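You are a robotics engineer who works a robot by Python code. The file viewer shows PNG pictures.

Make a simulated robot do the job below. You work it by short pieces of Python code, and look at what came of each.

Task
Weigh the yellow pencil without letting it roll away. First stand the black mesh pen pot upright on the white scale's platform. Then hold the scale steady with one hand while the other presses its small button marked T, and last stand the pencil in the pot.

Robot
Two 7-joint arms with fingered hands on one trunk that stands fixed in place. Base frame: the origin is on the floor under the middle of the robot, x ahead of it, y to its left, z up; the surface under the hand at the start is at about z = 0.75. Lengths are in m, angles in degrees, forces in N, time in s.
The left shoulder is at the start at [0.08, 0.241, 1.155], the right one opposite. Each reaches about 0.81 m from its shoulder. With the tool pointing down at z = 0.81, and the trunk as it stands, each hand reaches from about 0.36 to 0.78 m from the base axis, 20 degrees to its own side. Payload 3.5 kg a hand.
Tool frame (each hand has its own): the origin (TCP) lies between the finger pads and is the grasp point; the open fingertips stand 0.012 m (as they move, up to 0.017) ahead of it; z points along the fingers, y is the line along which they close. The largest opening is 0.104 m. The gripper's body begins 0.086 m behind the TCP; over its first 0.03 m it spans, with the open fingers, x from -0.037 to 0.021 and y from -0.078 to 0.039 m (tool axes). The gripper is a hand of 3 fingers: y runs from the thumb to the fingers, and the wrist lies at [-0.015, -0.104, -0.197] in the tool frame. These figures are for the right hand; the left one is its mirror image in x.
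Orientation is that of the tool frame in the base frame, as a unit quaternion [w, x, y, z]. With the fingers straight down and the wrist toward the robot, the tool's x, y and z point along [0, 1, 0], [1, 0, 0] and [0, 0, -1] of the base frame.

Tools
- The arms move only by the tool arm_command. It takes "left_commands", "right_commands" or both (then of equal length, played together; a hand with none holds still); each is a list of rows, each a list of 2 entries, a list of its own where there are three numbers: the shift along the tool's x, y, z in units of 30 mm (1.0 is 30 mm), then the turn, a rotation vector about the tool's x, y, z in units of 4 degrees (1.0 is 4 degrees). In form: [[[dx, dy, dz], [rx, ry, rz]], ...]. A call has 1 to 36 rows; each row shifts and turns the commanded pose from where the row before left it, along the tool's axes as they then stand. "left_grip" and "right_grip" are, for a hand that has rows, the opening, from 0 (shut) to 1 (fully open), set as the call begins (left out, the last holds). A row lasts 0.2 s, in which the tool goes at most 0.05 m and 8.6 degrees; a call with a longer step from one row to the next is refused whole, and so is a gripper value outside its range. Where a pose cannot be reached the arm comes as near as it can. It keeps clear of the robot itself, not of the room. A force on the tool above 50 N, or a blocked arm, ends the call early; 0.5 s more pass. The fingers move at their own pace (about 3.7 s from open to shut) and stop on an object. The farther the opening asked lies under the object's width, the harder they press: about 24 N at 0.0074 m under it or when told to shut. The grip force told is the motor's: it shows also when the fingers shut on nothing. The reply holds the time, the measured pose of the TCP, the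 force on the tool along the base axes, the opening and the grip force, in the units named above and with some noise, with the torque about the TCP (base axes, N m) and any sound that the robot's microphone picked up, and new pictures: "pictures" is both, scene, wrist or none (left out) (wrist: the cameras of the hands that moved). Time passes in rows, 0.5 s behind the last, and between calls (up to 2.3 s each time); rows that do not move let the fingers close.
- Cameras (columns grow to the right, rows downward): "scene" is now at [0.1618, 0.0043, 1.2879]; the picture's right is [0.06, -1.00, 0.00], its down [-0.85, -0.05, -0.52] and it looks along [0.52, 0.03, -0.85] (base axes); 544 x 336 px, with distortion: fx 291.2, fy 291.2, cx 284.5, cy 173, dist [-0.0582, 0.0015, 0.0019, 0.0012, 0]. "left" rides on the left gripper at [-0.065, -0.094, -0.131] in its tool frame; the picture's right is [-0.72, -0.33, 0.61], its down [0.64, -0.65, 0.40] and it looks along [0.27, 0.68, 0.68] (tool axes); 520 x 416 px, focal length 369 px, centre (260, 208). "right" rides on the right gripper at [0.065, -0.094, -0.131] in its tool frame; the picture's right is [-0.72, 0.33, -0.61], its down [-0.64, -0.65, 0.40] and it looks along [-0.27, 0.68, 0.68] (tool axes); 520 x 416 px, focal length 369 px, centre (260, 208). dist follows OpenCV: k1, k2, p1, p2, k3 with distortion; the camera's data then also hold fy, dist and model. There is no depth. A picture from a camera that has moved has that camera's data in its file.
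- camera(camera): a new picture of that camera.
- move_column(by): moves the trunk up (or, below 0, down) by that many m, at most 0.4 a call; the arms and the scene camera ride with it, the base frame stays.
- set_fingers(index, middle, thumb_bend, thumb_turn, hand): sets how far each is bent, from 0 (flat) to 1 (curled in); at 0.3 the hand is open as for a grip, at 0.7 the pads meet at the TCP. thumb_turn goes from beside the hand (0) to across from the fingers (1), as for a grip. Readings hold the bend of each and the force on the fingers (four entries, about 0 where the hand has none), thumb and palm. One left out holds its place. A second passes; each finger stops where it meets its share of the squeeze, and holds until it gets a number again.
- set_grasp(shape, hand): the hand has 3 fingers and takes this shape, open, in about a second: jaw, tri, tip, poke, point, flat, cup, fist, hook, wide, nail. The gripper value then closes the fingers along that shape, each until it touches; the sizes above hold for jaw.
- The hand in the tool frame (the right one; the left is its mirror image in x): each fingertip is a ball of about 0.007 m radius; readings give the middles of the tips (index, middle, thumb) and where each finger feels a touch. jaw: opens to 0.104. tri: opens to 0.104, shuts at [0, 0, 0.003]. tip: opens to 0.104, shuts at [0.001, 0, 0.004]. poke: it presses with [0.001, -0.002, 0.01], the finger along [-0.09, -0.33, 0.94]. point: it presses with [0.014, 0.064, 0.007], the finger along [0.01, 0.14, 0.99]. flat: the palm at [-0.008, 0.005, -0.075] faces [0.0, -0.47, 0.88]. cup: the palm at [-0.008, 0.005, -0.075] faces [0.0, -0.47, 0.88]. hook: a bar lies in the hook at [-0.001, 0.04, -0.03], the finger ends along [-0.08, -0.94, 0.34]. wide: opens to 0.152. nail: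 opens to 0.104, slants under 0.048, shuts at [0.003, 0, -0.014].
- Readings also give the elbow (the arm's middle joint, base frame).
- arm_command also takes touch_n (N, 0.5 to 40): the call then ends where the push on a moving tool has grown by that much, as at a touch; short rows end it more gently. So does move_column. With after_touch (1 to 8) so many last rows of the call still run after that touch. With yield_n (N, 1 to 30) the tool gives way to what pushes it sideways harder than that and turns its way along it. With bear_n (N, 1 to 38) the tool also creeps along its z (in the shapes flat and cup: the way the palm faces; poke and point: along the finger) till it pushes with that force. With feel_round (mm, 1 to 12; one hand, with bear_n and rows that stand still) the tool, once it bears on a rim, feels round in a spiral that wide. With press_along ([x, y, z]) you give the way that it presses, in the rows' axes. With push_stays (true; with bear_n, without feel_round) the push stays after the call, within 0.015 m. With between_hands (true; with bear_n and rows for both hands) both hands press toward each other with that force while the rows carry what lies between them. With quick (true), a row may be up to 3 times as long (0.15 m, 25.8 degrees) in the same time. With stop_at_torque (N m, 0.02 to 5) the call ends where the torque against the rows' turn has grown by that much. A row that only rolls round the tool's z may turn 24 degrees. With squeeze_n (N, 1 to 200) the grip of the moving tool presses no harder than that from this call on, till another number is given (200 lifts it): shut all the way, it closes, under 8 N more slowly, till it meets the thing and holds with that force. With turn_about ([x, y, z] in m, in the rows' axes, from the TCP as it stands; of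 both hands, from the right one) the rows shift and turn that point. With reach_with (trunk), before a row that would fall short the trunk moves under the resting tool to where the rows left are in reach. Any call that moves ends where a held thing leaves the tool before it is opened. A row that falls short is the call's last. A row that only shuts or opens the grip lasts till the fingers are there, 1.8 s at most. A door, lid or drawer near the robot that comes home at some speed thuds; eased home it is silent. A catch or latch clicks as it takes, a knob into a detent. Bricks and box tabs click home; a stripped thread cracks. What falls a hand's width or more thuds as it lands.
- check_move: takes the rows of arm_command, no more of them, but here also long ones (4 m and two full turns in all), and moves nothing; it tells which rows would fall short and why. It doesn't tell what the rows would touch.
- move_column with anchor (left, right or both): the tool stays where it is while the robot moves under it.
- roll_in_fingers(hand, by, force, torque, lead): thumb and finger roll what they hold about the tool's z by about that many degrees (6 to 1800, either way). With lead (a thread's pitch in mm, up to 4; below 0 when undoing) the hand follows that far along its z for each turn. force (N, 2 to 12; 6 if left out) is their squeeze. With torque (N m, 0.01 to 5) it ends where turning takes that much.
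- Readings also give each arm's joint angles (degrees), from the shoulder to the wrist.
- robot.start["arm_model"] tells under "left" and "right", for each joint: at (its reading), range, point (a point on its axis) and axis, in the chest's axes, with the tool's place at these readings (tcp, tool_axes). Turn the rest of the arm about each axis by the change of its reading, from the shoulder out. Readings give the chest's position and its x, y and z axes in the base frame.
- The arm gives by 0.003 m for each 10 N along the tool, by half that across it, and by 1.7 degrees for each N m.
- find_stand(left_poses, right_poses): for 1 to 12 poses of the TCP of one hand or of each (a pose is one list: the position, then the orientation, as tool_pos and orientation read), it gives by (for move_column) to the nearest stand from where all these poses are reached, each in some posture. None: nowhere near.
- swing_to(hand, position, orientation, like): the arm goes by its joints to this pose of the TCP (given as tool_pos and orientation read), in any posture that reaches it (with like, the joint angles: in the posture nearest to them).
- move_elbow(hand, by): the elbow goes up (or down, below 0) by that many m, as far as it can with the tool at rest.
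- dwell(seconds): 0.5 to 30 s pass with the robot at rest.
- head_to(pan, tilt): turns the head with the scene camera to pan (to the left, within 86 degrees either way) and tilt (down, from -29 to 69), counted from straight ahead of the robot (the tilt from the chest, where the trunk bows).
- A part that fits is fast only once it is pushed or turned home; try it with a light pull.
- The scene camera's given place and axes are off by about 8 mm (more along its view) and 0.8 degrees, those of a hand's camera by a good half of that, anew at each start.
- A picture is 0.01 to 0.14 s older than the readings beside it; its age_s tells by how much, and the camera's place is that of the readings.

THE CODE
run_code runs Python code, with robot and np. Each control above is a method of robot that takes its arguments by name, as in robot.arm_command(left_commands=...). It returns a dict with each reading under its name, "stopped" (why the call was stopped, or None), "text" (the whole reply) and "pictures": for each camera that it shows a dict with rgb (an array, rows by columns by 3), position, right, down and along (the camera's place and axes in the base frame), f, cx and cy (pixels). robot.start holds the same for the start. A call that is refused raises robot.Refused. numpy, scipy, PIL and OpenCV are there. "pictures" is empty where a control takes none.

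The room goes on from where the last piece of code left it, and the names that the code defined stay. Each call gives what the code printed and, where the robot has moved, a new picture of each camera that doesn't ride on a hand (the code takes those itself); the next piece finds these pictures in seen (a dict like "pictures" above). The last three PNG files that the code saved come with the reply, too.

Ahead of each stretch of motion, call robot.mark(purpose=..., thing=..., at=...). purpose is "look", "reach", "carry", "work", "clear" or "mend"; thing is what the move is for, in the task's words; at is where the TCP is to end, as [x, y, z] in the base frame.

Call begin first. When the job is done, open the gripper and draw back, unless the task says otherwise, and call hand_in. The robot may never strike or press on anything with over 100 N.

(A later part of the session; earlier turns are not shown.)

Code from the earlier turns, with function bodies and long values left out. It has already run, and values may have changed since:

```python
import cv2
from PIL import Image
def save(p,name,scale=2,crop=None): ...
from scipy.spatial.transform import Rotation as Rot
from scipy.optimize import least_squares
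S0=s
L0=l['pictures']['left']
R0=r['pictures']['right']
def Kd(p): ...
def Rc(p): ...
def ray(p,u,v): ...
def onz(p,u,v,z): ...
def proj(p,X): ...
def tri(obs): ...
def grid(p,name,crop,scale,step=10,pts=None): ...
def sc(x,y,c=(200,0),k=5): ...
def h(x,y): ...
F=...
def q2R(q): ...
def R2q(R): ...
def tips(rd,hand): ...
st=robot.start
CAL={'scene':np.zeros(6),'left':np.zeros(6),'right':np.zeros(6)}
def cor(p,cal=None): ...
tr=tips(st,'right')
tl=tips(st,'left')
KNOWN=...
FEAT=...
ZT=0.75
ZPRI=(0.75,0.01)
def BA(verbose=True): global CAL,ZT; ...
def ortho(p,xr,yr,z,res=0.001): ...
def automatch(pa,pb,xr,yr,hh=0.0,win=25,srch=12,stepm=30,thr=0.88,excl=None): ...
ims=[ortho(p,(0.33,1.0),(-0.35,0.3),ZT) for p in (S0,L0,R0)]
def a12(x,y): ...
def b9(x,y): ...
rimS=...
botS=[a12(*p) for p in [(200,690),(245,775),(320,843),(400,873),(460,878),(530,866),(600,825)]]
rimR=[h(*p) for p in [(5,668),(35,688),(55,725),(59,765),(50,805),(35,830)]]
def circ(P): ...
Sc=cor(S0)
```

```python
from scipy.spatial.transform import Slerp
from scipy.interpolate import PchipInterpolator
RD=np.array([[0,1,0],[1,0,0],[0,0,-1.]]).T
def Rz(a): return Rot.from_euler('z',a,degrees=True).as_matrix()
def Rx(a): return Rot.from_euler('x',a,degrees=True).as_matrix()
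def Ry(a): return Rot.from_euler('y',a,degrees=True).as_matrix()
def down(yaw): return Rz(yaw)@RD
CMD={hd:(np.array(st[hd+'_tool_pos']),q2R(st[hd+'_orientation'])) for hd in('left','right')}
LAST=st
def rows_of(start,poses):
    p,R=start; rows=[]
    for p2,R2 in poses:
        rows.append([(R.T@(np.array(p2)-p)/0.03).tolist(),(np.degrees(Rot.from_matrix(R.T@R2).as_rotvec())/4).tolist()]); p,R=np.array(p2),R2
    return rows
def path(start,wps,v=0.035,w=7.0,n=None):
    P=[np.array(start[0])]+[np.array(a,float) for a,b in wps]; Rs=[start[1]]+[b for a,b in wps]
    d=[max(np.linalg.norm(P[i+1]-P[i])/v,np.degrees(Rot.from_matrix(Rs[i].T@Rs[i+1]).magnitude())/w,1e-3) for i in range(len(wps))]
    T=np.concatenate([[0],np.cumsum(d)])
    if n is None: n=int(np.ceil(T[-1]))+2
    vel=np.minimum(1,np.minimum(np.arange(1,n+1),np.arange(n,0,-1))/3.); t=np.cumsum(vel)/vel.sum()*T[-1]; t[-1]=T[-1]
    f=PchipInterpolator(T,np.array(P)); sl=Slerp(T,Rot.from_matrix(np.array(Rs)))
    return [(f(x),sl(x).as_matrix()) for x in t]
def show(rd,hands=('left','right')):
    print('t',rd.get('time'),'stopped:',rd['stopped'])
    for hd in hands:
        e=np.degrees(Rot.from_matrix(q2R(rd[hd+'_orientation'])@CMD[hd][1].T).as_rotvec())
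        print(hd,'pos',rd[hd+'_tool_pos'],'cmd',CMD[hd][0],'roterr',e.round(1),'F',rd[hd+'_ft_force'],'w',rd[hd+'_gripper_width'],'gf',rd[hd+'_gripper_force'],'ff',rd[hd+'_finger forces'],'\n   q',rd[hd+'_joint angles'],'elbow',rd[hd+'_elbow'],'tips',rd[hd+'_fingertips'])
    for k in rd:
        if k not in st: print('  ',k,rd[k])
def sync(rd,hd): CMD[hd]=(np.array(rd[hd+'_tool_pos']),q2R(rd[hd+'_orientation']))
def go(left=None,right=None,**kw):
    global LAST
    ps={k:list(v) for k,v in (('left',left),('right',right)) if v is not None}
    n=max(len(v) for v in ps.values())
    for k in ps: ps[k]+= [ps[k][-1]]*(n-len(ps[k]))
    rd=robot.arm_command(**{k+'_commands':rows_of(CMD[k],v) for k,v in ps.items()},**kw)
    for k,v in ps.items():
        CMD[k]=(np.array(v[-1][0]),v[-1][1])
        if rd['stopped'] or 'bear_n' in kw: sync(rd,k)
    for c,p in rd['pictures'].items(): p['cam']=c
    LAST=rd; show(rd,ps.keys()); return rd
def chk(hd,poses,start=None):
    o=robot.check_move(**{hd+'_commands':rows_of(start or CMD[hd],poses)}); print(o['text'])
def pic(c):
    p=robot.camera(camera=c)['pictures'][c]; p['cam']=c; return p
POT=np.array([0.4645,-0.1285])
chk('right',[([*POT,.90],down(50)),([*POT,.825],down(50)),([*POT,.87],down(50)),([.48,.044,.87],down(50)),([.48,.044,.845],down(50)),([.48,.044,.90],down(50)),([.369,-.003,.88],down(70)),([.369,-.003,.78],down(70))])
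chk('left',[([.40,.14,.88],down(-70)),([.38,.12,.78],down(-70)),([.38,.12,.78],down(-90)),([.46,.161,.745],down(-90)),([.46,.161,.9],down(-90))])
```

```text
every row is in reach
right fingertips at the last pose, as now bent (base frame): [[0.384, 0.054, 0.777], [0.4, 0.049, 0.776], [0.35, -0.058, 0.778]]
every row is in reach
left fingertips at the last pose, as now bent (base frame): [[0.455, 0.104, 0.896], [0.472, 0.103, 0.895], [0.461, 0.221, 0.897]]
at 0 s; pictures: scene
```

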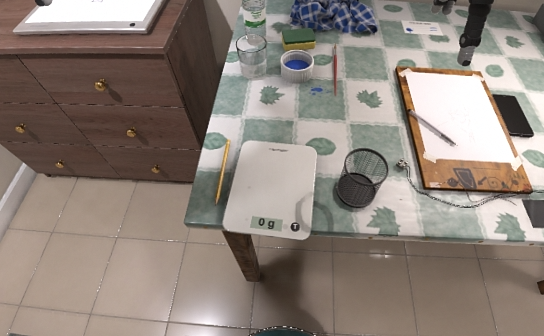

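```python
robot.mark(purpose='reach',thing='black mesh pen pot',at=[POT[0],POT[1],.825])
rd=go(right=path(CMD['right'],[([POT[0]+.006,POT[1]-.006,.94],down(45)),([*POT,.885],down(50))]),pictures='both')
rd1=rd;S1=pic('scene');R1=pic('right')
print(rd['chest position'],S1['position'])
def ring(c,r,z,n=36): a=np.linspace(0,2*np.pi,n,endpoint=False); return np.stack([c[0]+r*np.cos(a),c[1]+r*np.sin(a),np.full(n,z)],1)
pts=np.vstack([ring(POT,.0394,.845),tips(rd,'right')])
grid(S1,'a.png',(190,70,480,260),4,20,proj(cor(S1),pts))
grid(R1,'r.png',(0,0,520,416),2,40,proj(cor(R1),pts))
```

```text
t 2.7 stopped: None
right pos [0.4654, -0.1284, 0.8861] cmd [ 0.4645 -0.1285  0.885 ] roterr [-0.3  0.1 -0.1] F [0.9, 0.4, 0.3] w 0.1037 gf 0.1 ff [0.1, 0.0, 0.1, 0.0, 0.0, 0.1] 
   q [55.1, 44.9, -50.3, 120.8, 58.7, -72.3, 10.9] elbow [0.2595, -0.4396, 1.0061] tips [[0.0056, 0.0572, 0.0022], [-0.0109, 0.0588, 0.0041], [0.0, -0.0592, 0.0019]]
   right joints allow a turn about the tool's z of [70.0, -190.0]
[0.0607, 0.0005, 1.157] [0.1622 0.0043 1.2869]
at 3 s; pictures: scene, a.png, r.png
```

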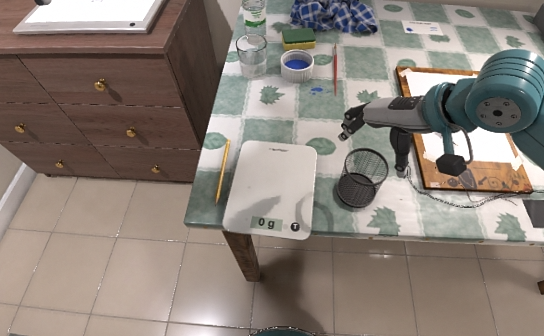

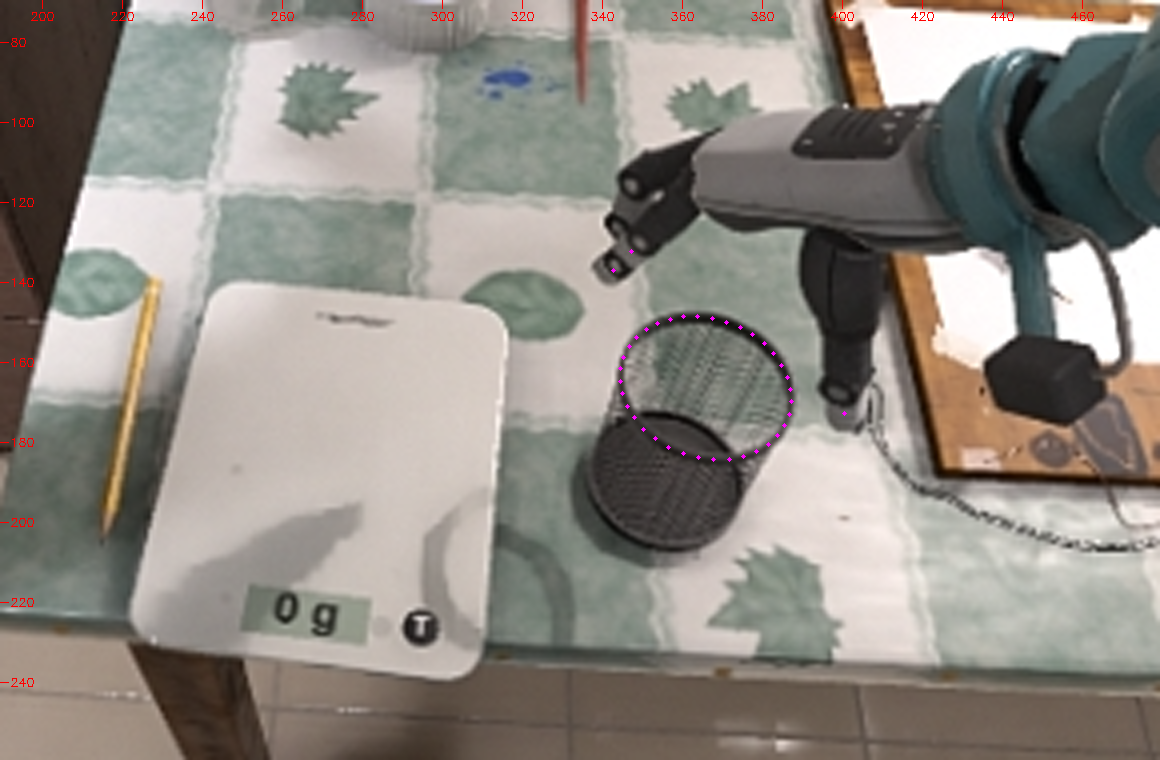

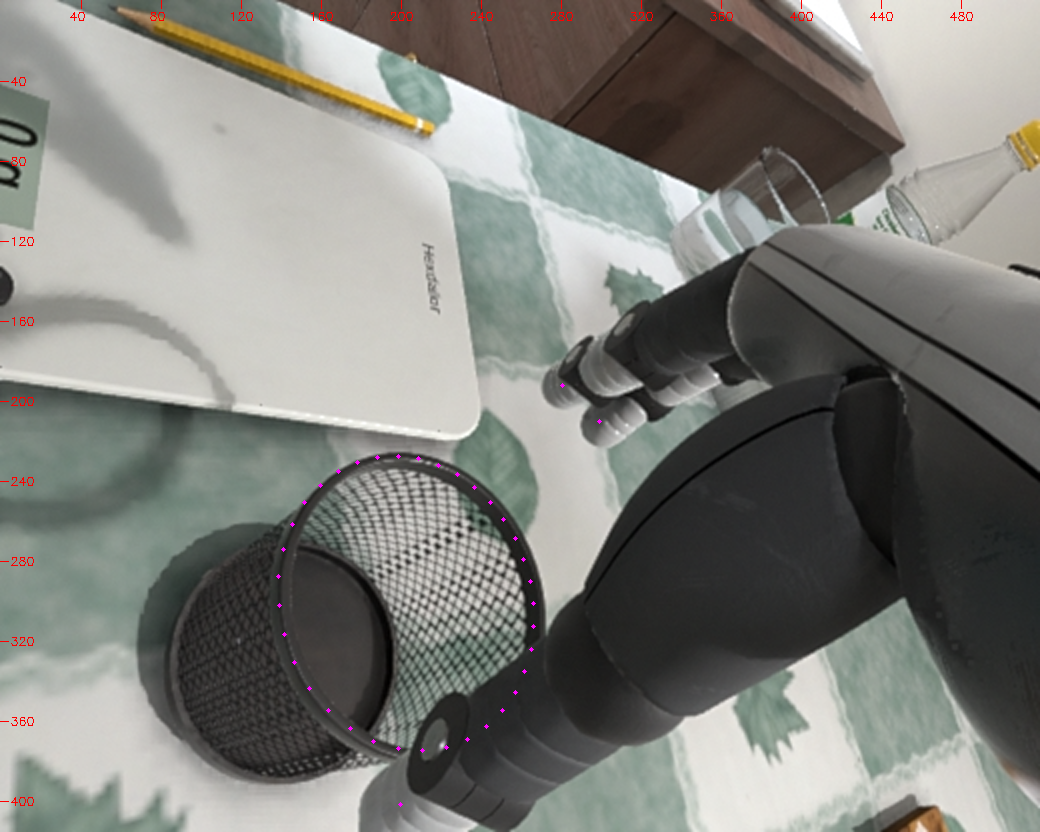

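```python
def excl(X): return (X[0]<.61 and -.22<X[1]<.19) or X[1]>.19
m=automatch(S0,R1,(.45,.85),(-.15,.26),excl=excl,thr=.8,win=22,srch=8,stepm=20)
for a in m: print(a[2:])
FEAT+=[(a[0],a[1]) for a in m]
G={'logo':[(S0,*b9(660,180)),(R1,*h(431,279))],'spot':[(S0,*b9(398,516)),(R1,*h(220,128))],
'dispFL':[(S0,*b9(426,772)),(R1,*h(50,100))],'dispFR':[(S0,*b9(703,806)),(R1,*h(33,231))],
'eraser':[(S0,*b9(212,88)),(R1,*h(434,130))],'tip':[(S0,*b9(96,682)),(R1,*h(110,8))]}
FEAT+=[(v,None) for v in G.values()]
FEAT+=[([(S0,*sc(72,704)),(R1,*h(415,88))],0.),([(S0,*sc(218,587)),(R1,*h(537,202))],0.)]
BA()
for k,o in G.items(): print(k,*tri([(cor(p),u,v) for p,u,v in o]))
rimR1=[h(*p) for p in [(400,457),(340,472),(296,520),(281,590),(291,655),(325,712),(365,741),(460,472),(510,520),(537,585),(539,620)]]
def fitrim(obs,x0):
    def res(x): return np.concatenate([[np.linalg.norm(onz(p,*uv,x[2])[:2]-x[:2])-x[3] for uv in L] for p,L in obs])
    o=least_squares(res,x0); return o.x,np.std(o.fun)
print(fitrim([(cor(S0),rimS),(cor(R1),rimR1),(cor(R0),rimR)],[*POT,.845,.039]))
```

```text
(array([0.82  , 0.19  , 0.7498]), (np.float32(-3.1), np.float32(-4.2)), 0.96)
(array([0.82  , 0.17  , 0.7498]), (np.float32(-2.2), np.float32(-3.9)), 0.96)
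(array([0.82  , 0.15  , 0.7498]), (np.float32(-2.2), np.float32(-5.5)), 0.86)
(array([0.8   , 0.19  , 0.7498]), (np.float32(-4.2), np.float32(-0.1)), 0.99)
(array([0.8   , 0.17  , 0.7498]), (np.float32(-3.9), np.float32(-0.3)), 0.98)
(array([0.8   , 0.15  , 0.7498]), (np.float32(-4.5), np.float32(0.0)), 0.94)
(array([0.8   , 0.13  , 0.7498]), (np.float32(-4.2), np.float32(-4.6)), 0.93)
(array([0.78  , 0.19  , 0.7498]), (np.float32(-3.9), np.float32(-0.1)), 0.99)
(array([0.78  , 0.17  , 0.7498]), (np.float32(-4.2), np.float32(-0.0)), 0.98)
(array([0.78  , 0.15  , 0.7498]), (np.float32(-5.1), np.float32(0.0)), 0.99)
(array([0.78  , 0.13  , 0.7498]), (np.float32(-5.9), np.float32(0.1)), 0.99)
(array([0.76  , 0.19  , 0.7498]), (np.float32(-3.9), np.float32(0.0)), 0.97)
(array([0.76  , 0.17  , 0.7498]), (np.float32(-3.9), np.float32(0.0)), 0.96)
(array([0.76  , 0.15  , 0.7498]), (np.float32(-3.3), np.float32(0.1)), 1.0)
(array([0.76  , 0.11  , 0.7498]), (np.float32(-0.3), np.float32(-0.8)), 0.93)
(array([0.74  , 0.19  , 0.7498]), (np.float32(-3.0), np.float32(0.1)), 0.95)
(array([0.74  , 0.17  , 0.7498]), (np.float32(-3.1), np.float32(0.2)), 0.98)
(array([0.74  , 0.15  , 0.7498]), (np.float32(-3.2), np.float32(0.1)), 1.0)
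(array([0.74  , 0.13  , 0.7498]), (np.float32(-3.2), np.float32(0.0)), 1.0)
(array([0.74  , 0.11  , 0.7498]), (np.float32(-3.1), np.float32(0.5)), 1.0)
(array([0.72  , 0.19  , 0.7498]), (np.float32(-3.0), np.float32(0.1)), 0.99)
(array([0.72  , 0.17  , 0.7498]), (np.float32(-2.8), np.float32(0.1)), 0.99)
(array([0.72  , 0.15  , 0.7498]), (np.float32(-3.0), np.float32(0.1)), 1.0)
(array([0.72  , 0.13  , 0.7498]), (np.float32(-3.0), np.float32(0.1)), 1.0)
(array([0.72  , 0.11  , 0.7498]), (np.float32(-3.2), np.float32(0.5)), 1.0)
(array([0.72  , 0.09  , 0.7498]), (np.float32(-2.8), np.float32(-0.2)), 0.96)
(array([0.7   , 0.19  , 0.7498]), (np.float32(-3.0), np.float32(0.1)), 0.99)
(array([0.7   , 0.17  , 0.7498]), (np.float32(-2.8), np.float32(0.1)), 0.98)
(array([0.7   , 0.15  , 0.7498]), (np.float32(-2.8), np.float32(0.1)), 1.0)
(array([0.7   , 0.13  , 0.7498]), (np.float32(-2.7), np.float32(0.1)), 1.0)
(array([0.7   , 0.11  , 0.7498]), (np.float32(-3.4), np.float32(0.5)), 1.0)
(array([0.7   , 0.09  , 0.7498]), (np.float32(-2.9), np.float32(0.6)), 1.0)
(array([0.68  , 0.19  , 0.7498]), (np.float32(-2.8), np.float32(-0.1)), 1.0)
(array([0.68  , 0.17  , 0.7498]), (np.float32(-2.7), np.float32(0.1)), 0.99)
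(array([0.68  , 0.15  , 0.7498]), (np.float32(-2.8), np.float32(0.2)), 1.0)
(array([0.68  , 0.13  , 0.7498]), (np.float32(-2.5), np.float32(0.3)), 1.0)
(array([0.68  , 0.11  , 0.7498]), (np.float32(-2.6), np.float32(0.6)), 0.98)
(array([0.66  , 0.19  , 0.7498]), (np.float32(-2.8), np.float32(-0.1)), 1.0)
(array([0.66  , 0.17  , 0.7498]), (np.float32(-2.8), np.float32(0.2)), 1.0)
(array([0.66  , 0.15  , 0.7498]), (np.float32(-2.6), np.float32(0.3)), 1.0)
(array([0.66  , 0.13  , 0.7498]), (np.float32(-2.2), np.float32(0.3)), 1.0)
(array([0.66  , 0.11  , 0.7498]), (np.float32(-2.1), np.float32(0.5)), 1.0)
(array([0.66  , 0.09  , 0.7498]), (np.float32(-2.3), np.float32(0.9)), 1.0)
(array([0.66  , 0.07  , 0.7498]), (np.float32(-2.1), np.float32(0.9)), 1.0)
(array([0.64  , 0.15  , 0.7498]), (np.float32(-2.4), np.float32(0.4)), 0.99)
(array([0.64  , 0.13  , 0.7498]), (np.float32(-2.1), np.float32(0.4)), 1.0)
(array([0.64  , 0.11  , 0.7498]), (np.float32(-2.2), np.float32(0.4)), 0.99)
(array([0.64  , 0.09  , 0.7498]), (np.float32(-2.2), np.float32(0.8)), 0.99)
(array([0.64  , 0.07  , 0.7498]), (np.float32(-2.0), np.float32(0.8)), 1.0)
(array([0.64  , 0.05  , 0.7498]), (np.float32(-1.8), np.float32(0.1)), 0.98)
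(array([0.62  , 0.19  , 0.7498]), (np.float32(-2.0), np.float32(0.1)), 1.0)
(array([0.62  , 0.13  , 0.7498]), (np.float32(-2.3), np.float32(0.4)), 1.0)
(array([0.62  , 0.11  , 0.7498]), (np.float32(-2.2), np.float32(0.4)), 0.99)
(array([0.62  , 0.09  , 0.7498]), (np.float32(-1.8), np.float32(0.8)), 0.99)
(array([0.62  , 0.07  , 0.7498]), (np.float32(-1.9), np.float32(0.8)), 0.99)
(array([0.62  , 0.05  , 0.7498]), (np.float32(-2.0), np.float32(0.7)), 0.98)
(array([ 0.62  , -0.05  ,  0.7498]), (np.float32(-1.9), np.float32(1.8)), 0.99)
(array([0.6   , 0.19  , 0.7498]), (np.float32(-2.5), np.float32(-1.0)), 0.98)
(array([0.58  , 0.19  , 0.7498]), (np.float32(-2.2), np.float32(-0.9)), 0.9)
(array([0.56  , 0.19  , 0.7498]), (np.float32(-1.8), np.float32(-1.5)), 0.97)
(array([0.54  , 0.19  , 0.7498]), (np.float32(-1.9), np.float32(-1.4)), 0.97)
scene [ 0.3876 -5.0205 -2.5426] [0.3503 0.0349 0.1121]
left [ 1.7556 -2.3628  9.7148] [0.0383 0.1379 0.1294]
right [-0.4332  4.0081 -0.4568] [ 0.175  -0.1381 -0.0244]
ZT 0.7496610907300334 0.002151933889832192 rms 0.3148265600873669 known [ 0.6 -0.1 -0.1 -0.1 -0.5 -0.1  0.4  0.9 -0.3  0.1  0.   0.5 -0.1 -0.5]
logo [0.5523 0.0411 0.7657] [0.0002, 0.0002]
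spot [0.4523 0.0944 0.7679] [0.0, 0.0]
dispFL [0.3893 0.0806 0.7688] [0.0001, 0.0001]
dispFR [0.385  0.0204 0.7686] [0.0001, 0.0001]
eraser [0.5857 0.1614 0.7531] [0.0003, 0.0003]
tip [0.4138 0.1608 0.7525] [0.0001, 0.0001]
(array([ 0.4653, -0.129 ,  0.8464,  0.0395]), np.float64(0.000655030691273926))
at 3 s; pictures: none, as the robot has not moved
```

```python
POT=np.array([0.4645,-0.1285])
rd=go(right=path(CMD['right'],[([*POT,.829],down(50))],v=.02))
if not rd['stopped'] and max(rd['right_finger forces'])<1:
    rd=go(right=[CMD['right']]*2,right_grip=0.6,squeeze_n=8,pictures='both')
    print(rd['text'])
save(pic('right'),'r.png',2)
```

```text
t 4.1 stopped: None
right pos [0.4666, -0.128, 0.8298] cmd [ 0.4645 -0.1285  0.829 ] roterr [-0.3  0.1 -0.1] F [0.3, 0.7, -0.4] w 0.1037 gf 0.1 ff [0.1, 0.0, 0.1, 0.1, 0.1, 0.0] 
   q [48.9, 44.6, -52.9, 116.7, 53.3, -65.1, 7.8] elbow [0.2389, -0.4367, 0.9857] tips [[0.0056, 0.0572, 0.0022], [-0.0109, 0.0588, 0.0041], [0.0, -0.0592, 0.0019]]
   right joints allow a turn about the tool's z of [80.0, -190.0]
t 5.6 stopped: None
right pos [0.4666, -0.1282, 0.8299] cmd [ 0.4645 -0.1285  0.829 ] roterr [-0.2  0.1 -0.1] F [-0.2, -0.7, 1.0] w 0.077 gf 7.7 ff [5.2, 1.3, 0.0, 0.1, 6.4, 0.0] 
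   q [48.9, 44.6, -52.9, 116.7, 53.2, -65.0, 7.8] elbow [0.2389, -0.4367, 0.9857] tips [[0.0058, 0.0446, 0.0046], [-0.0103, 0.0445, 0.0048], [-0.0003, -0.0452, 0.0026]]
   left_mean force [0.08, 0.03, -0.16]
   right_mean force [-0.15, -0.06, -0.16]
   right_touch [[0.005, 0.0399, 0.005], [-0.0095, 0.0383, 0.0044], [-0.0016, -0.0387, 0.0033]]
   right joints allow a turn about the tool's z of [80.0, -190.0]
time: 5.6
left_tool_pos: [0.5093, 0.2749, 1.1512]
left_orientation: [0.0, 0.707, 0.707, -0.001]
left_ft_force: [-0.7, -0.3, 0.7]
left_mean force: [0.08, 0.03, -0.16]
left_ft_torque: [0.0, -0.04, -0.01]
left_gripper_width: 0.1035
left_gripper_force: 0.0
left_shape: jaw
left_bend: [0.3, 0.3, 0.3, 0.97]
left_finger forces: [0.0, 0.1, 0.0, 0.1, 0.0, 0.1]
left_fingertips: [[-0.0061, 0.0579, 0.0035], [0.0104, 0.0591, 0.0042], [0.0007, -0.059, 0.0017]]
left_joint angles: [89.0, 45.4, -33.7, 109.8, 63.8, -115.3, 42.2]
left_elbow: [0.3035, 0.4424, 1.1374]
right_tool_pos: [0.4666, -0.1282, 0.8299]
right_orientation: [0.0, 0.343, 0.939, -0.002]
right_ft_force: [-0.2, -0.7, 1.0]
right_mean force: [-0.15, -0.06, -0.16]
right_ft_torque: [0.0, 0.02, -0.01]
right_gripper_width: 0.077
right_gripper_force: 7.7
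right_shape: jaw
right_bend: [0.41, 0.42, 0.4, 0.99]
right_finger forces: [5.2, 1.3, 0.0, 0.1, 6.4, 0.0]
right_fingertips: [[0.0058, 0.0446, 0.0046], [-0.0103, 0.0445, 0.0048], [-0.0003, -0.0452, 0.0026]]
right_touch: [[0.005, 0.0399, 0.005], [-0.0095, 0.0383, 0.0044], [-0.0016, -0.0387, 0.0033]]
right_joint angles: [48.9, 44.6, -52.9, 116.7, 53.2, -65.0, 7.8]
right_elbow: [0.2389, -0.4367, 0.9857]
right joints allow a turn about the tool's z of: [80.0, -190.0]
trunk travel left (down, up): [-0.253, 0.501]
chest position: [0.0607, 0.0005, 1.157]
chest axes: [[0.9856, 0.0, -0.1692], [0.0, 1.0, 0.0], [0.1692, 0.0, 0.9856]]
head pan, tilt: [3.3, 58.5]
at 6 s; pictures: scene, r.png
```

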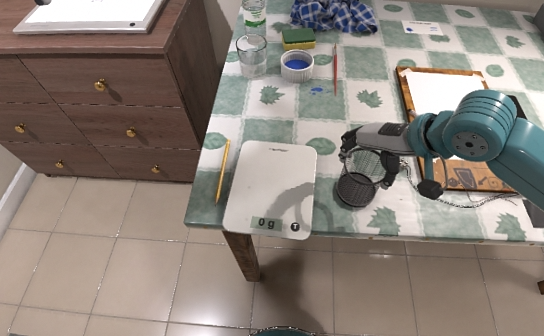

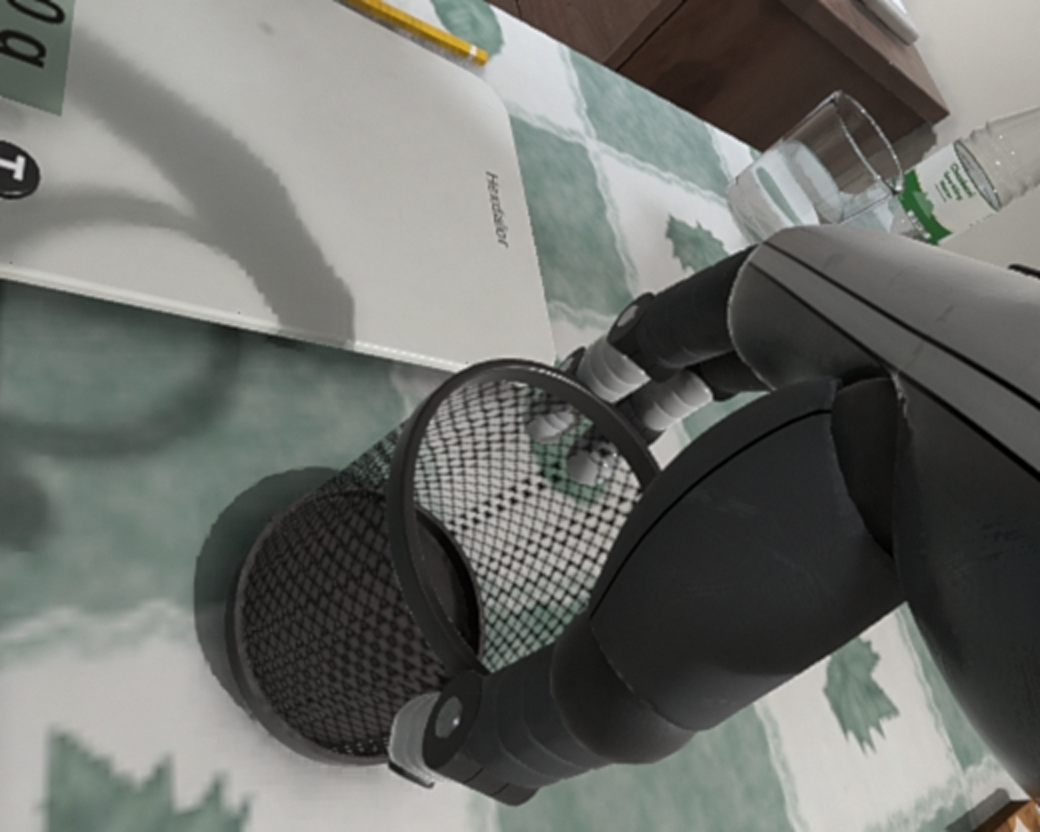

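```python
R2=pic('right')
PL=np.array([0.481,0.042])
robot.mark(purpose='carry',thing='black mesh pen pot',at=[PL[0],PL[1],.847])
rd=go(right=path(CMD['right'],[([POT[0],POT[1]+.008,.868],down(50)),([.473,-.04,.882],down(55)),([PL[0],PL[1]-.006,.873],down(60)),([*PL,.855],down(60))],v=.03),pictures='both')
rd3=rd;S3=pic('scene');R3=pic('right')
grid(S3,'a.png',(190,70,480,260),4,20)
grid(R3,'r.png',(0,0,520,416),2,40)
```

```text
t 8.1 stopped: None
right pos [0.4816, 0.0427, 0.8542] cmd [0.481 0.042 0.855] roterr [-0.1 -0.1 -0. ] F [-0.2, 0.4, -0.5] w 0.0778 gf 7.6 ff [5.2, 1.4, 0.0, 0.1, 6.6, 0.1] 
   q [61.1, 15.4, -61.7, 99.3, 48.6, -72.0, 8.2] elbow [0.321, -0.2964, 0.9806] tips [[0.0058, 0.0446, 0.0046], [-0.0103, 0.0445, 0.0048], [-0.0005, -0.0451, 0.0037]]
   right_touch [[0.0054, 0.0397, 0.0037], [-0.0095, 0.0385, 0.004], [-0.0006, -0.0391, 0.0042]]
   right joints allow a turn about the tool's z of [80.0, -100.0]
at 8 s; pictures: scene, a.png, r.png
```

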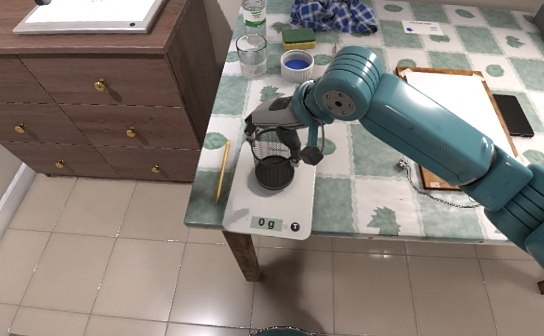

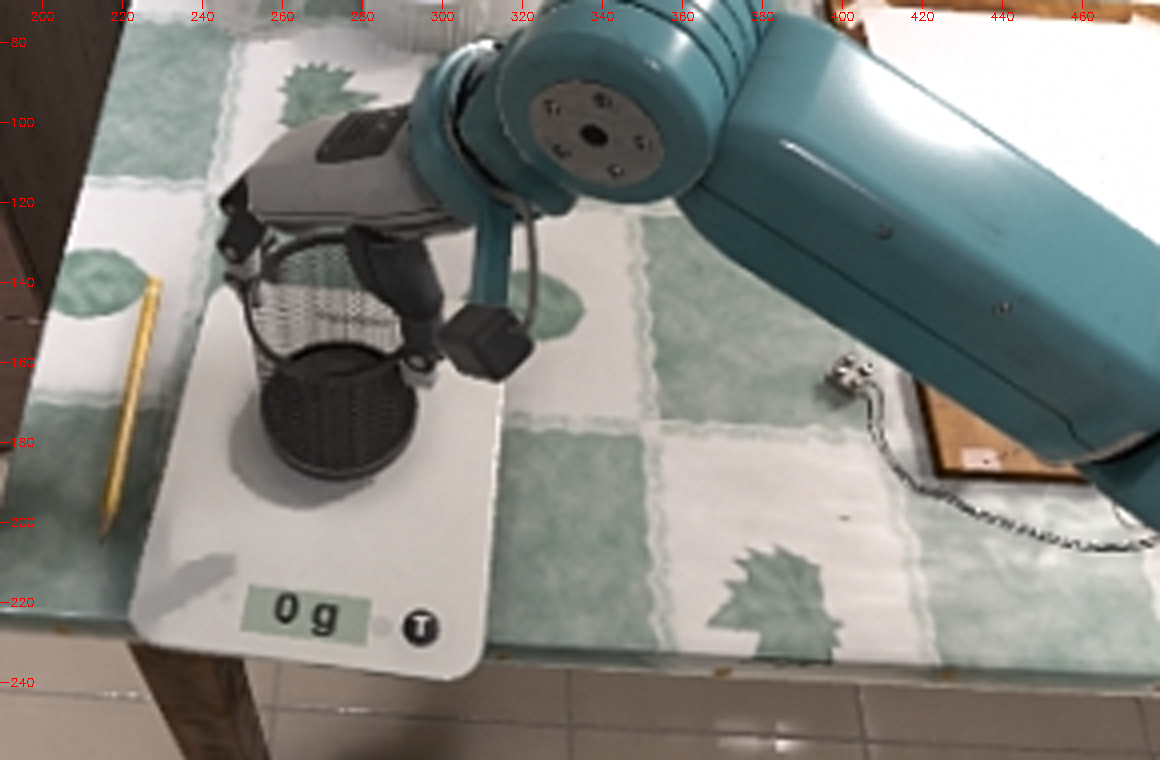

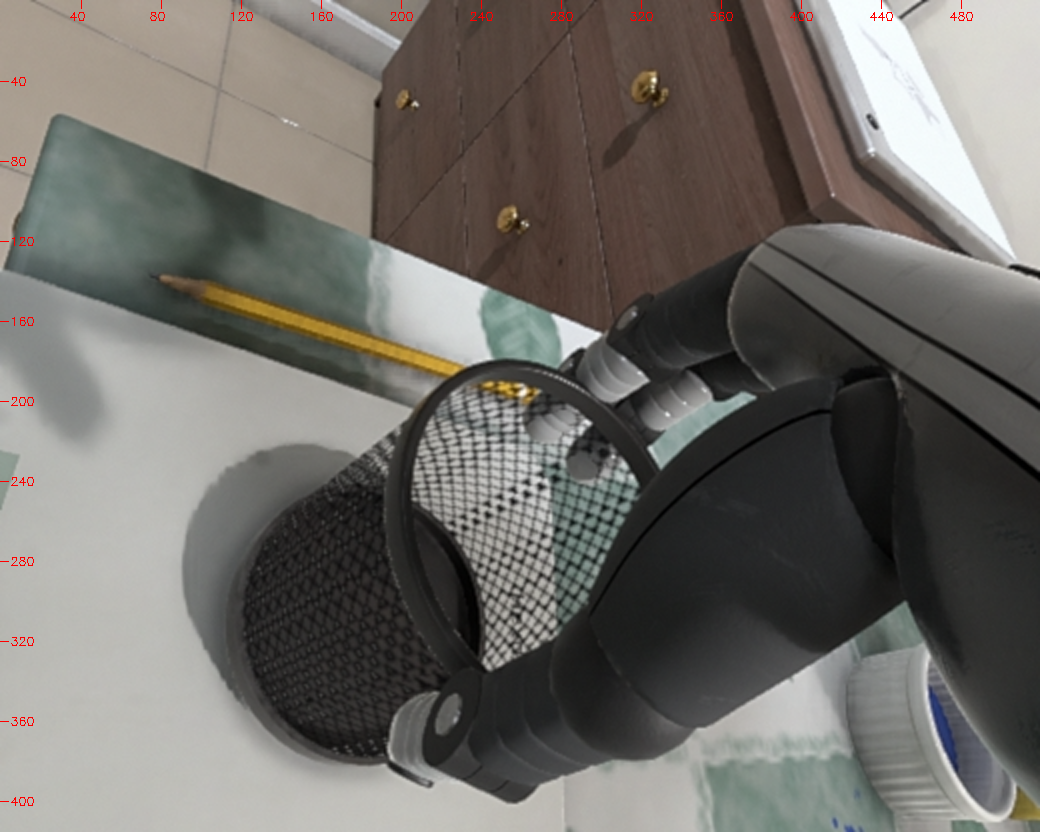

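```python
def line(start,p2,n,R2_=None):
    sl=Slerp([0,1],Rot.from_matrix(np.array([start[1],start[1] if R2_ is None else R2_])))
    return [(start[0]+(np.array(p2)-start[0])*(i+1)/n,sl((i+1)/n).as_matrix()) for i in range(n)]
rd=go(right=line(CMD['right'],[*PL,.843],8),touch_n=2,pictures='both')
S4=pic('scene')
grid(S4,'a.png',(190,70,480,260),4,20)
```

```text
t 9.9 stopped: stopped in row 7 (right hand): the force on the tool changed by as much as was asked; the commanded pose now lies on the row's line, as far along as the tool got
right pos [0.4819, 0.0428, 0.8485] cmd [0.4819 0.0428 0.8485] roterr [0. 0. 0.] F [-0.2, -0.3, -0.4] w 0.0749 gf 8.0 ff [6.0, 1.2, 0.0, 0.1, 6.8, 0.0] 
   q [60.5, 15.4, -62.1, 98.9, 48.1, -71.2, 7.9] elbow [0.317, -0.296, 0.9749] tips [[0.0062, 0.0439, 0.0039], [-0.0105, 0.0432, 0.0042], [0.0013, -0.0448, 0.0025]]
   right_touch [[0.003, 0.039, 0.0042], [-0.0106, 0.0378, 0.004], [0.0004, -0.0393, 0.0025]]
   right joints allow a turn about the tool's z of [90.0, -100.0]
   stopped in row 7 (right hand) the force on the tool changed by as much as was asked; the commanded pose now lies on the row's line, as far along as the tool got
at 10 s; pictures: scene, a.png
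```

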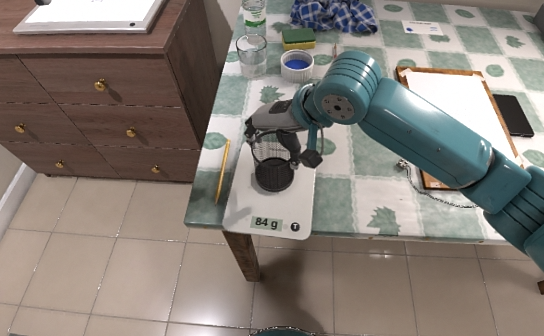

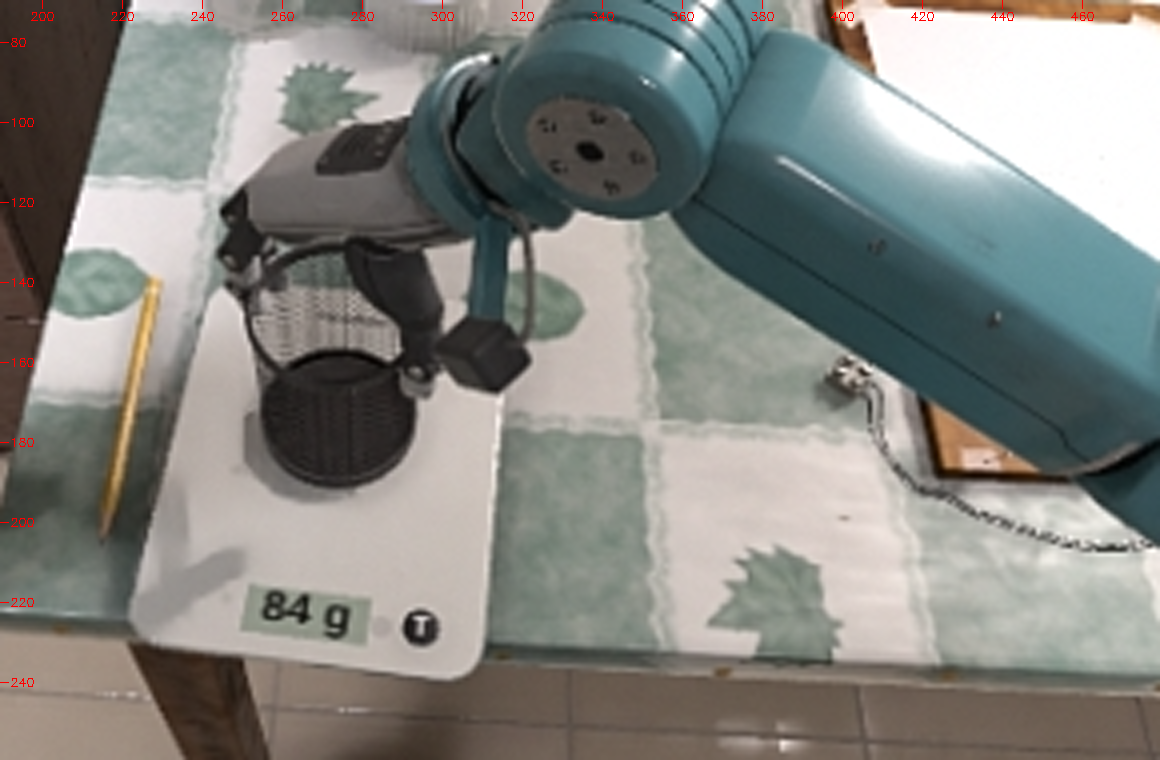

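```python
TB=tri([(cor(S0),*b9(811,872)),(cor(R2),*h(10,169))]);print(TB, onz(cor(S0),*b9(811,872),.7695))
robot.mark(purpose='clear',thing='black mesh pen pot',at=[.385,0.,.893])
rd=go(right=[CMD['right']],right_grip=0.97)
if rd['right_gripper_width']>0.095:
    rd=go(right=path(CMD['right'],[([PL[0],PL[1],.885],down(60)),([.45,.03,.902],down(60)),([.385,0.,.893],down(60))],v=.03),pictures='both')
S5=pic('scene');R5=pic('right');rd5=rd
grid(S5,'a.png',(190,70,480,260),4,20)
grid(R5,'r.png',(0,0,520,416),2,40)
chk('left',[([.388,.215,.80],down(-90)),([.388,.215,.75],down(-90))])
```

```text
(array([ 0.3726, -0.0032,  0.7662]), [0.0005, 0.0005]) [ 0.3708 -0.0033  0.7695]
t 11.4 stopped: None
right pos [0.482, 0.0428, 0.8488] cmd [0.4819 0.0428 0.8485] roterr [0. 0. 0.] F [0.2, 0.0, 0.7] w 0.098 gf 0.0 ff [0.3, 0.0, 0.0, 0.1, 0.1, 0.1] 
   q [60.5, 15.4, -62.0, 98.9, 48.2, -71.2, 8.0] elbow [0.317, -0.296, 0.9749] tips [[0.0056, 0.0539, 0.0036], [-0.011, 0.0566, 0.0031], [-0.0004, -0.0586, 0.0016]]
   left_mean force [0.07, -0.17, -0.06]
   right_mean force [0.08, -0.03, -0.2]
   right joints allow a turn about the tool's z of [90.0, -100.0]
t 13.3 stopped: None
right pos [0.3852, -0.0008, 0.8943] cmd [0.385 0.    0.893] roterr [ 0.  0. -0.] F [0.0, -0.1, -0.4] w 0.0981 gf 0.1 ff [0.0, 0.0, 0.0, 0.0, 0.0, 0.0] 
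   q [57.0, 25.3, -60.0, 127.8, 47.2, -83.9, 22.1] elbow [0.2976, -0.3458, 0.9737] tips [[0.0056, 0.0539, 0.0036], [-0.011, 0.0566, 0.0031], [-0.0004, -0.0586, 0.0016]]
   right joints allow a turn about the tool's z of [50.0, -210.0]
every row is in reach
left fingertips at the last pose, as now bent (base frame): [[0.383, 0.158, 0.745], [0.4, 0.157, 0.744], [0.389, 0.275, 0.747]]
at 13 s; pictures: scene, a.png, r.png
```

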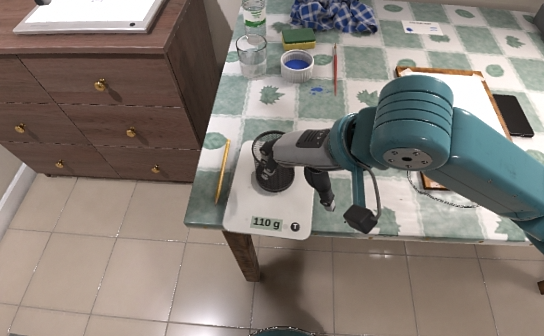

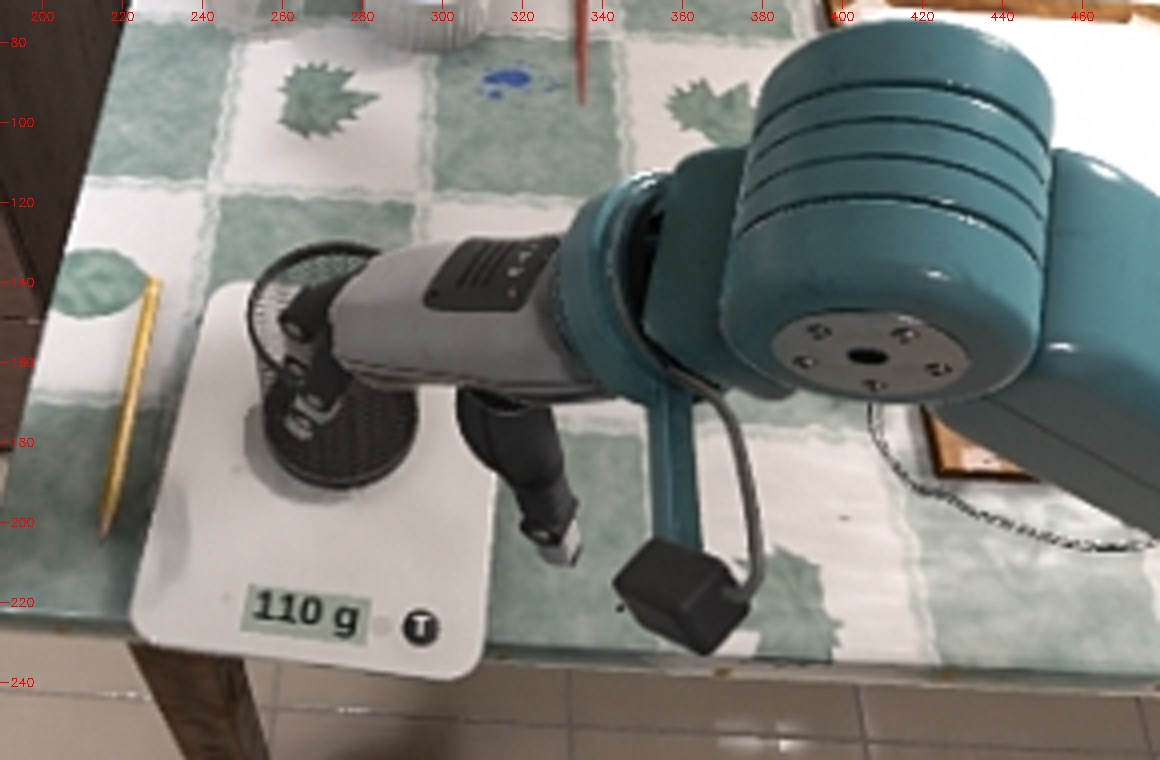

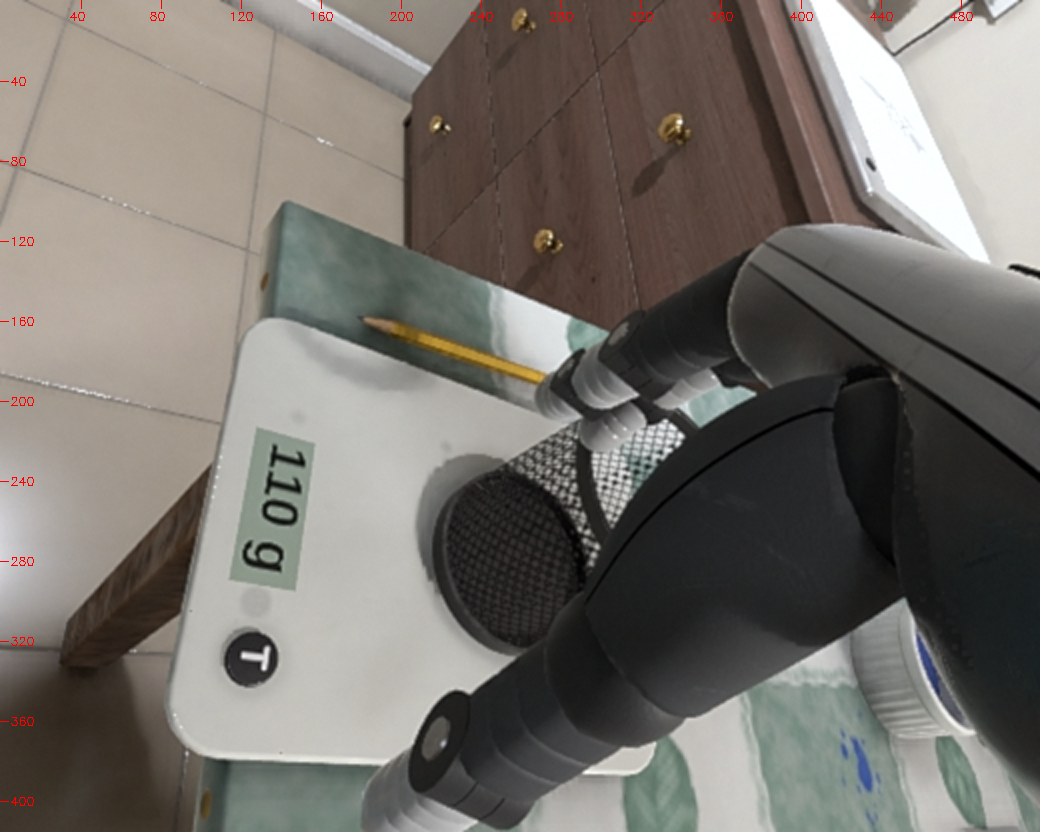

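```python
G['spot'].append((R5,*h(447,447)));G['dispFL'].append((R5,*h(315,444)));G['dispFR']+=[(R5,*h(295,591)),(R2,*h(61,114))];G['tip']+=[(R5,*h(357,317)),(R3,*h(149,275))]
G['dispFL'].append((R3,*h(20,455)));G['eraser'].append((R2,*h(486,60)));G['logo'].append((R2,*h(497,209)))
G['dispNL']=[(S0,*b9(406,879)),(R5,*h(257,428))];G['dispNR']=[(S0,*b9(691,914)),(R5,*h(229,579))];G['T']=[(S0,*b9(811,872)),(R2,*h(10,169)),(R5,*h(251,658))]
G['spot2']=[(S0,*b9(374,804)),(R5,*h(298,417))]
FEAT+=[(G[k],None) for k in('dispNL','dispNR','T','spot2')]
m2=automatch(R1,R2,(.56,.80),(0.0,.22),excl=excl,thr=.97,win=22,srch=6,stepm=30)
print([a[3] for a in m2]);FEAT+=[(a[0],a[1]) for a in m2]
BA()
for k,o in G.items(): print(k,*tri([(cor(p),u,v) for p,u,v in o]))
def ortho_g(p,xr,yr,z,res=.0004,step=.02):
    im=ortho(p,xr,yr,z,res).copy()
    for x in np.arange(np.ceil(xr[0]/step)*step,xr[1],step):
        for y in np.arange(np.ceil(yr[0]/step)*step,yr[1],step):
            cv2.circle(im,(int(round((yr[1]-y)/res)),int(round((xr[1]-x)/res))),1,(255,0,0),-1)
        cv2.putText(im,'%.2f'%x,(0,int((xr[1]-x)/res)+4),0,.35,(255,0,0))
    for y in np.arange(np.ceil(yr[0]/step)*step,yr[1],step): cv2.putText(im,'%.2f'%y,(int((yr[1]-y)/res)-12,10),0,.35,(255,0,0))
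    return im
Image.fromarray(np.hstack([ortho_g(p,(.33,.6),(-.06,.18),.768) for p in (S0,R1,R5)])).save('a.png')
grid(R2,'r.png',(0,50,200,200),6,20)
```

```text
[(np.float32(2.6), np.float32(2.6)), (np.float32(2.8), np.float32(2.5)), (np.float32(2.6), np.float32(2.7)), (np.float32(2.6), np.float32(2.6)), (np.float32(2.5), np.float32(2.4)), (np.float32(2.4), np.float32(2.6)), (np.float32(2.5), np.float32(2.6)), (np.float32(2.2), np.float32(2.2)), (np.float32(2.2), np.float32(2.6)), (np.float32(2.1), np.float32(2.6)), (np.float32(2.2), np.float32(2.5)), (np.float32(2.1), np.float32(2.6)), (np.float32(2.1), np.float32(2.6)), (np.float32(2.1), np.float32(2.4)), (np.float32(2.1), np.float32(2.3)), (np.float32(2.1), np.float32(2.8)), (np.float32(2.0), np.float32(2.6)), (np.float32(2.2), np.float32(2.5)), (np.float32(1.9), np.float32(2.5)), (np.float32(2.1), np.float32(2.3))]
scene [ 3.8166 -5.3129 -3.92  ] [ 0.1426 -0.2482 -0.1855]
left [ 1.7311 -2.9496  9.4829] [-0.1803  0.1571  0.3255]
right [ 0.5195  3.4602 -2.5297] [ 0.0772 -0.4519 -0.4496]
ZT 0.7474745573234172 0.0014597953220428922 rms 0.42193698569822674 known [ 0.6 -0.4 -0.  -0.3 -1.1 -0.1  0.6  1.4 -0.3  0.5 -0.   0.3 -0.1 -0.6]
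logo [0.5506 0.0412 0.7645] [0.0002, 0.0002, 0.0002]
spot [0.4498 0.0933 0.7674] [0.0005, 0.0004, 0.0009]
dispFL [0.3866 0.079  0.7687] [0.0005, 0.0004, 0.0006, 0.0003]
dispFR [0.3826 0.0191 0.7684] [0.0002, 0.0004, 0.0001, 0.0006]
eraser [0.5839 0.1626 0.7503] [0.0002, 0.0008, 0.0008]
tip [0.4104 0.1596 0.7517] [0.0009, 0.0003, 0.0005, 0.0008]
dispNL [0.3639 0.0815 0.7649] [0.0002, 0.0002]
dispNR [0.358  0.0201 0.7707] [0.0004, 0.0004]
T [ 0.3702 -0.0044  0.7668] [0.0004, 0.0007, 0.0004]
spot2 [0.38   0.0904 0.7652] [0.0001, 0.0001]
at 13 s; pictures: a.png, r.png
```

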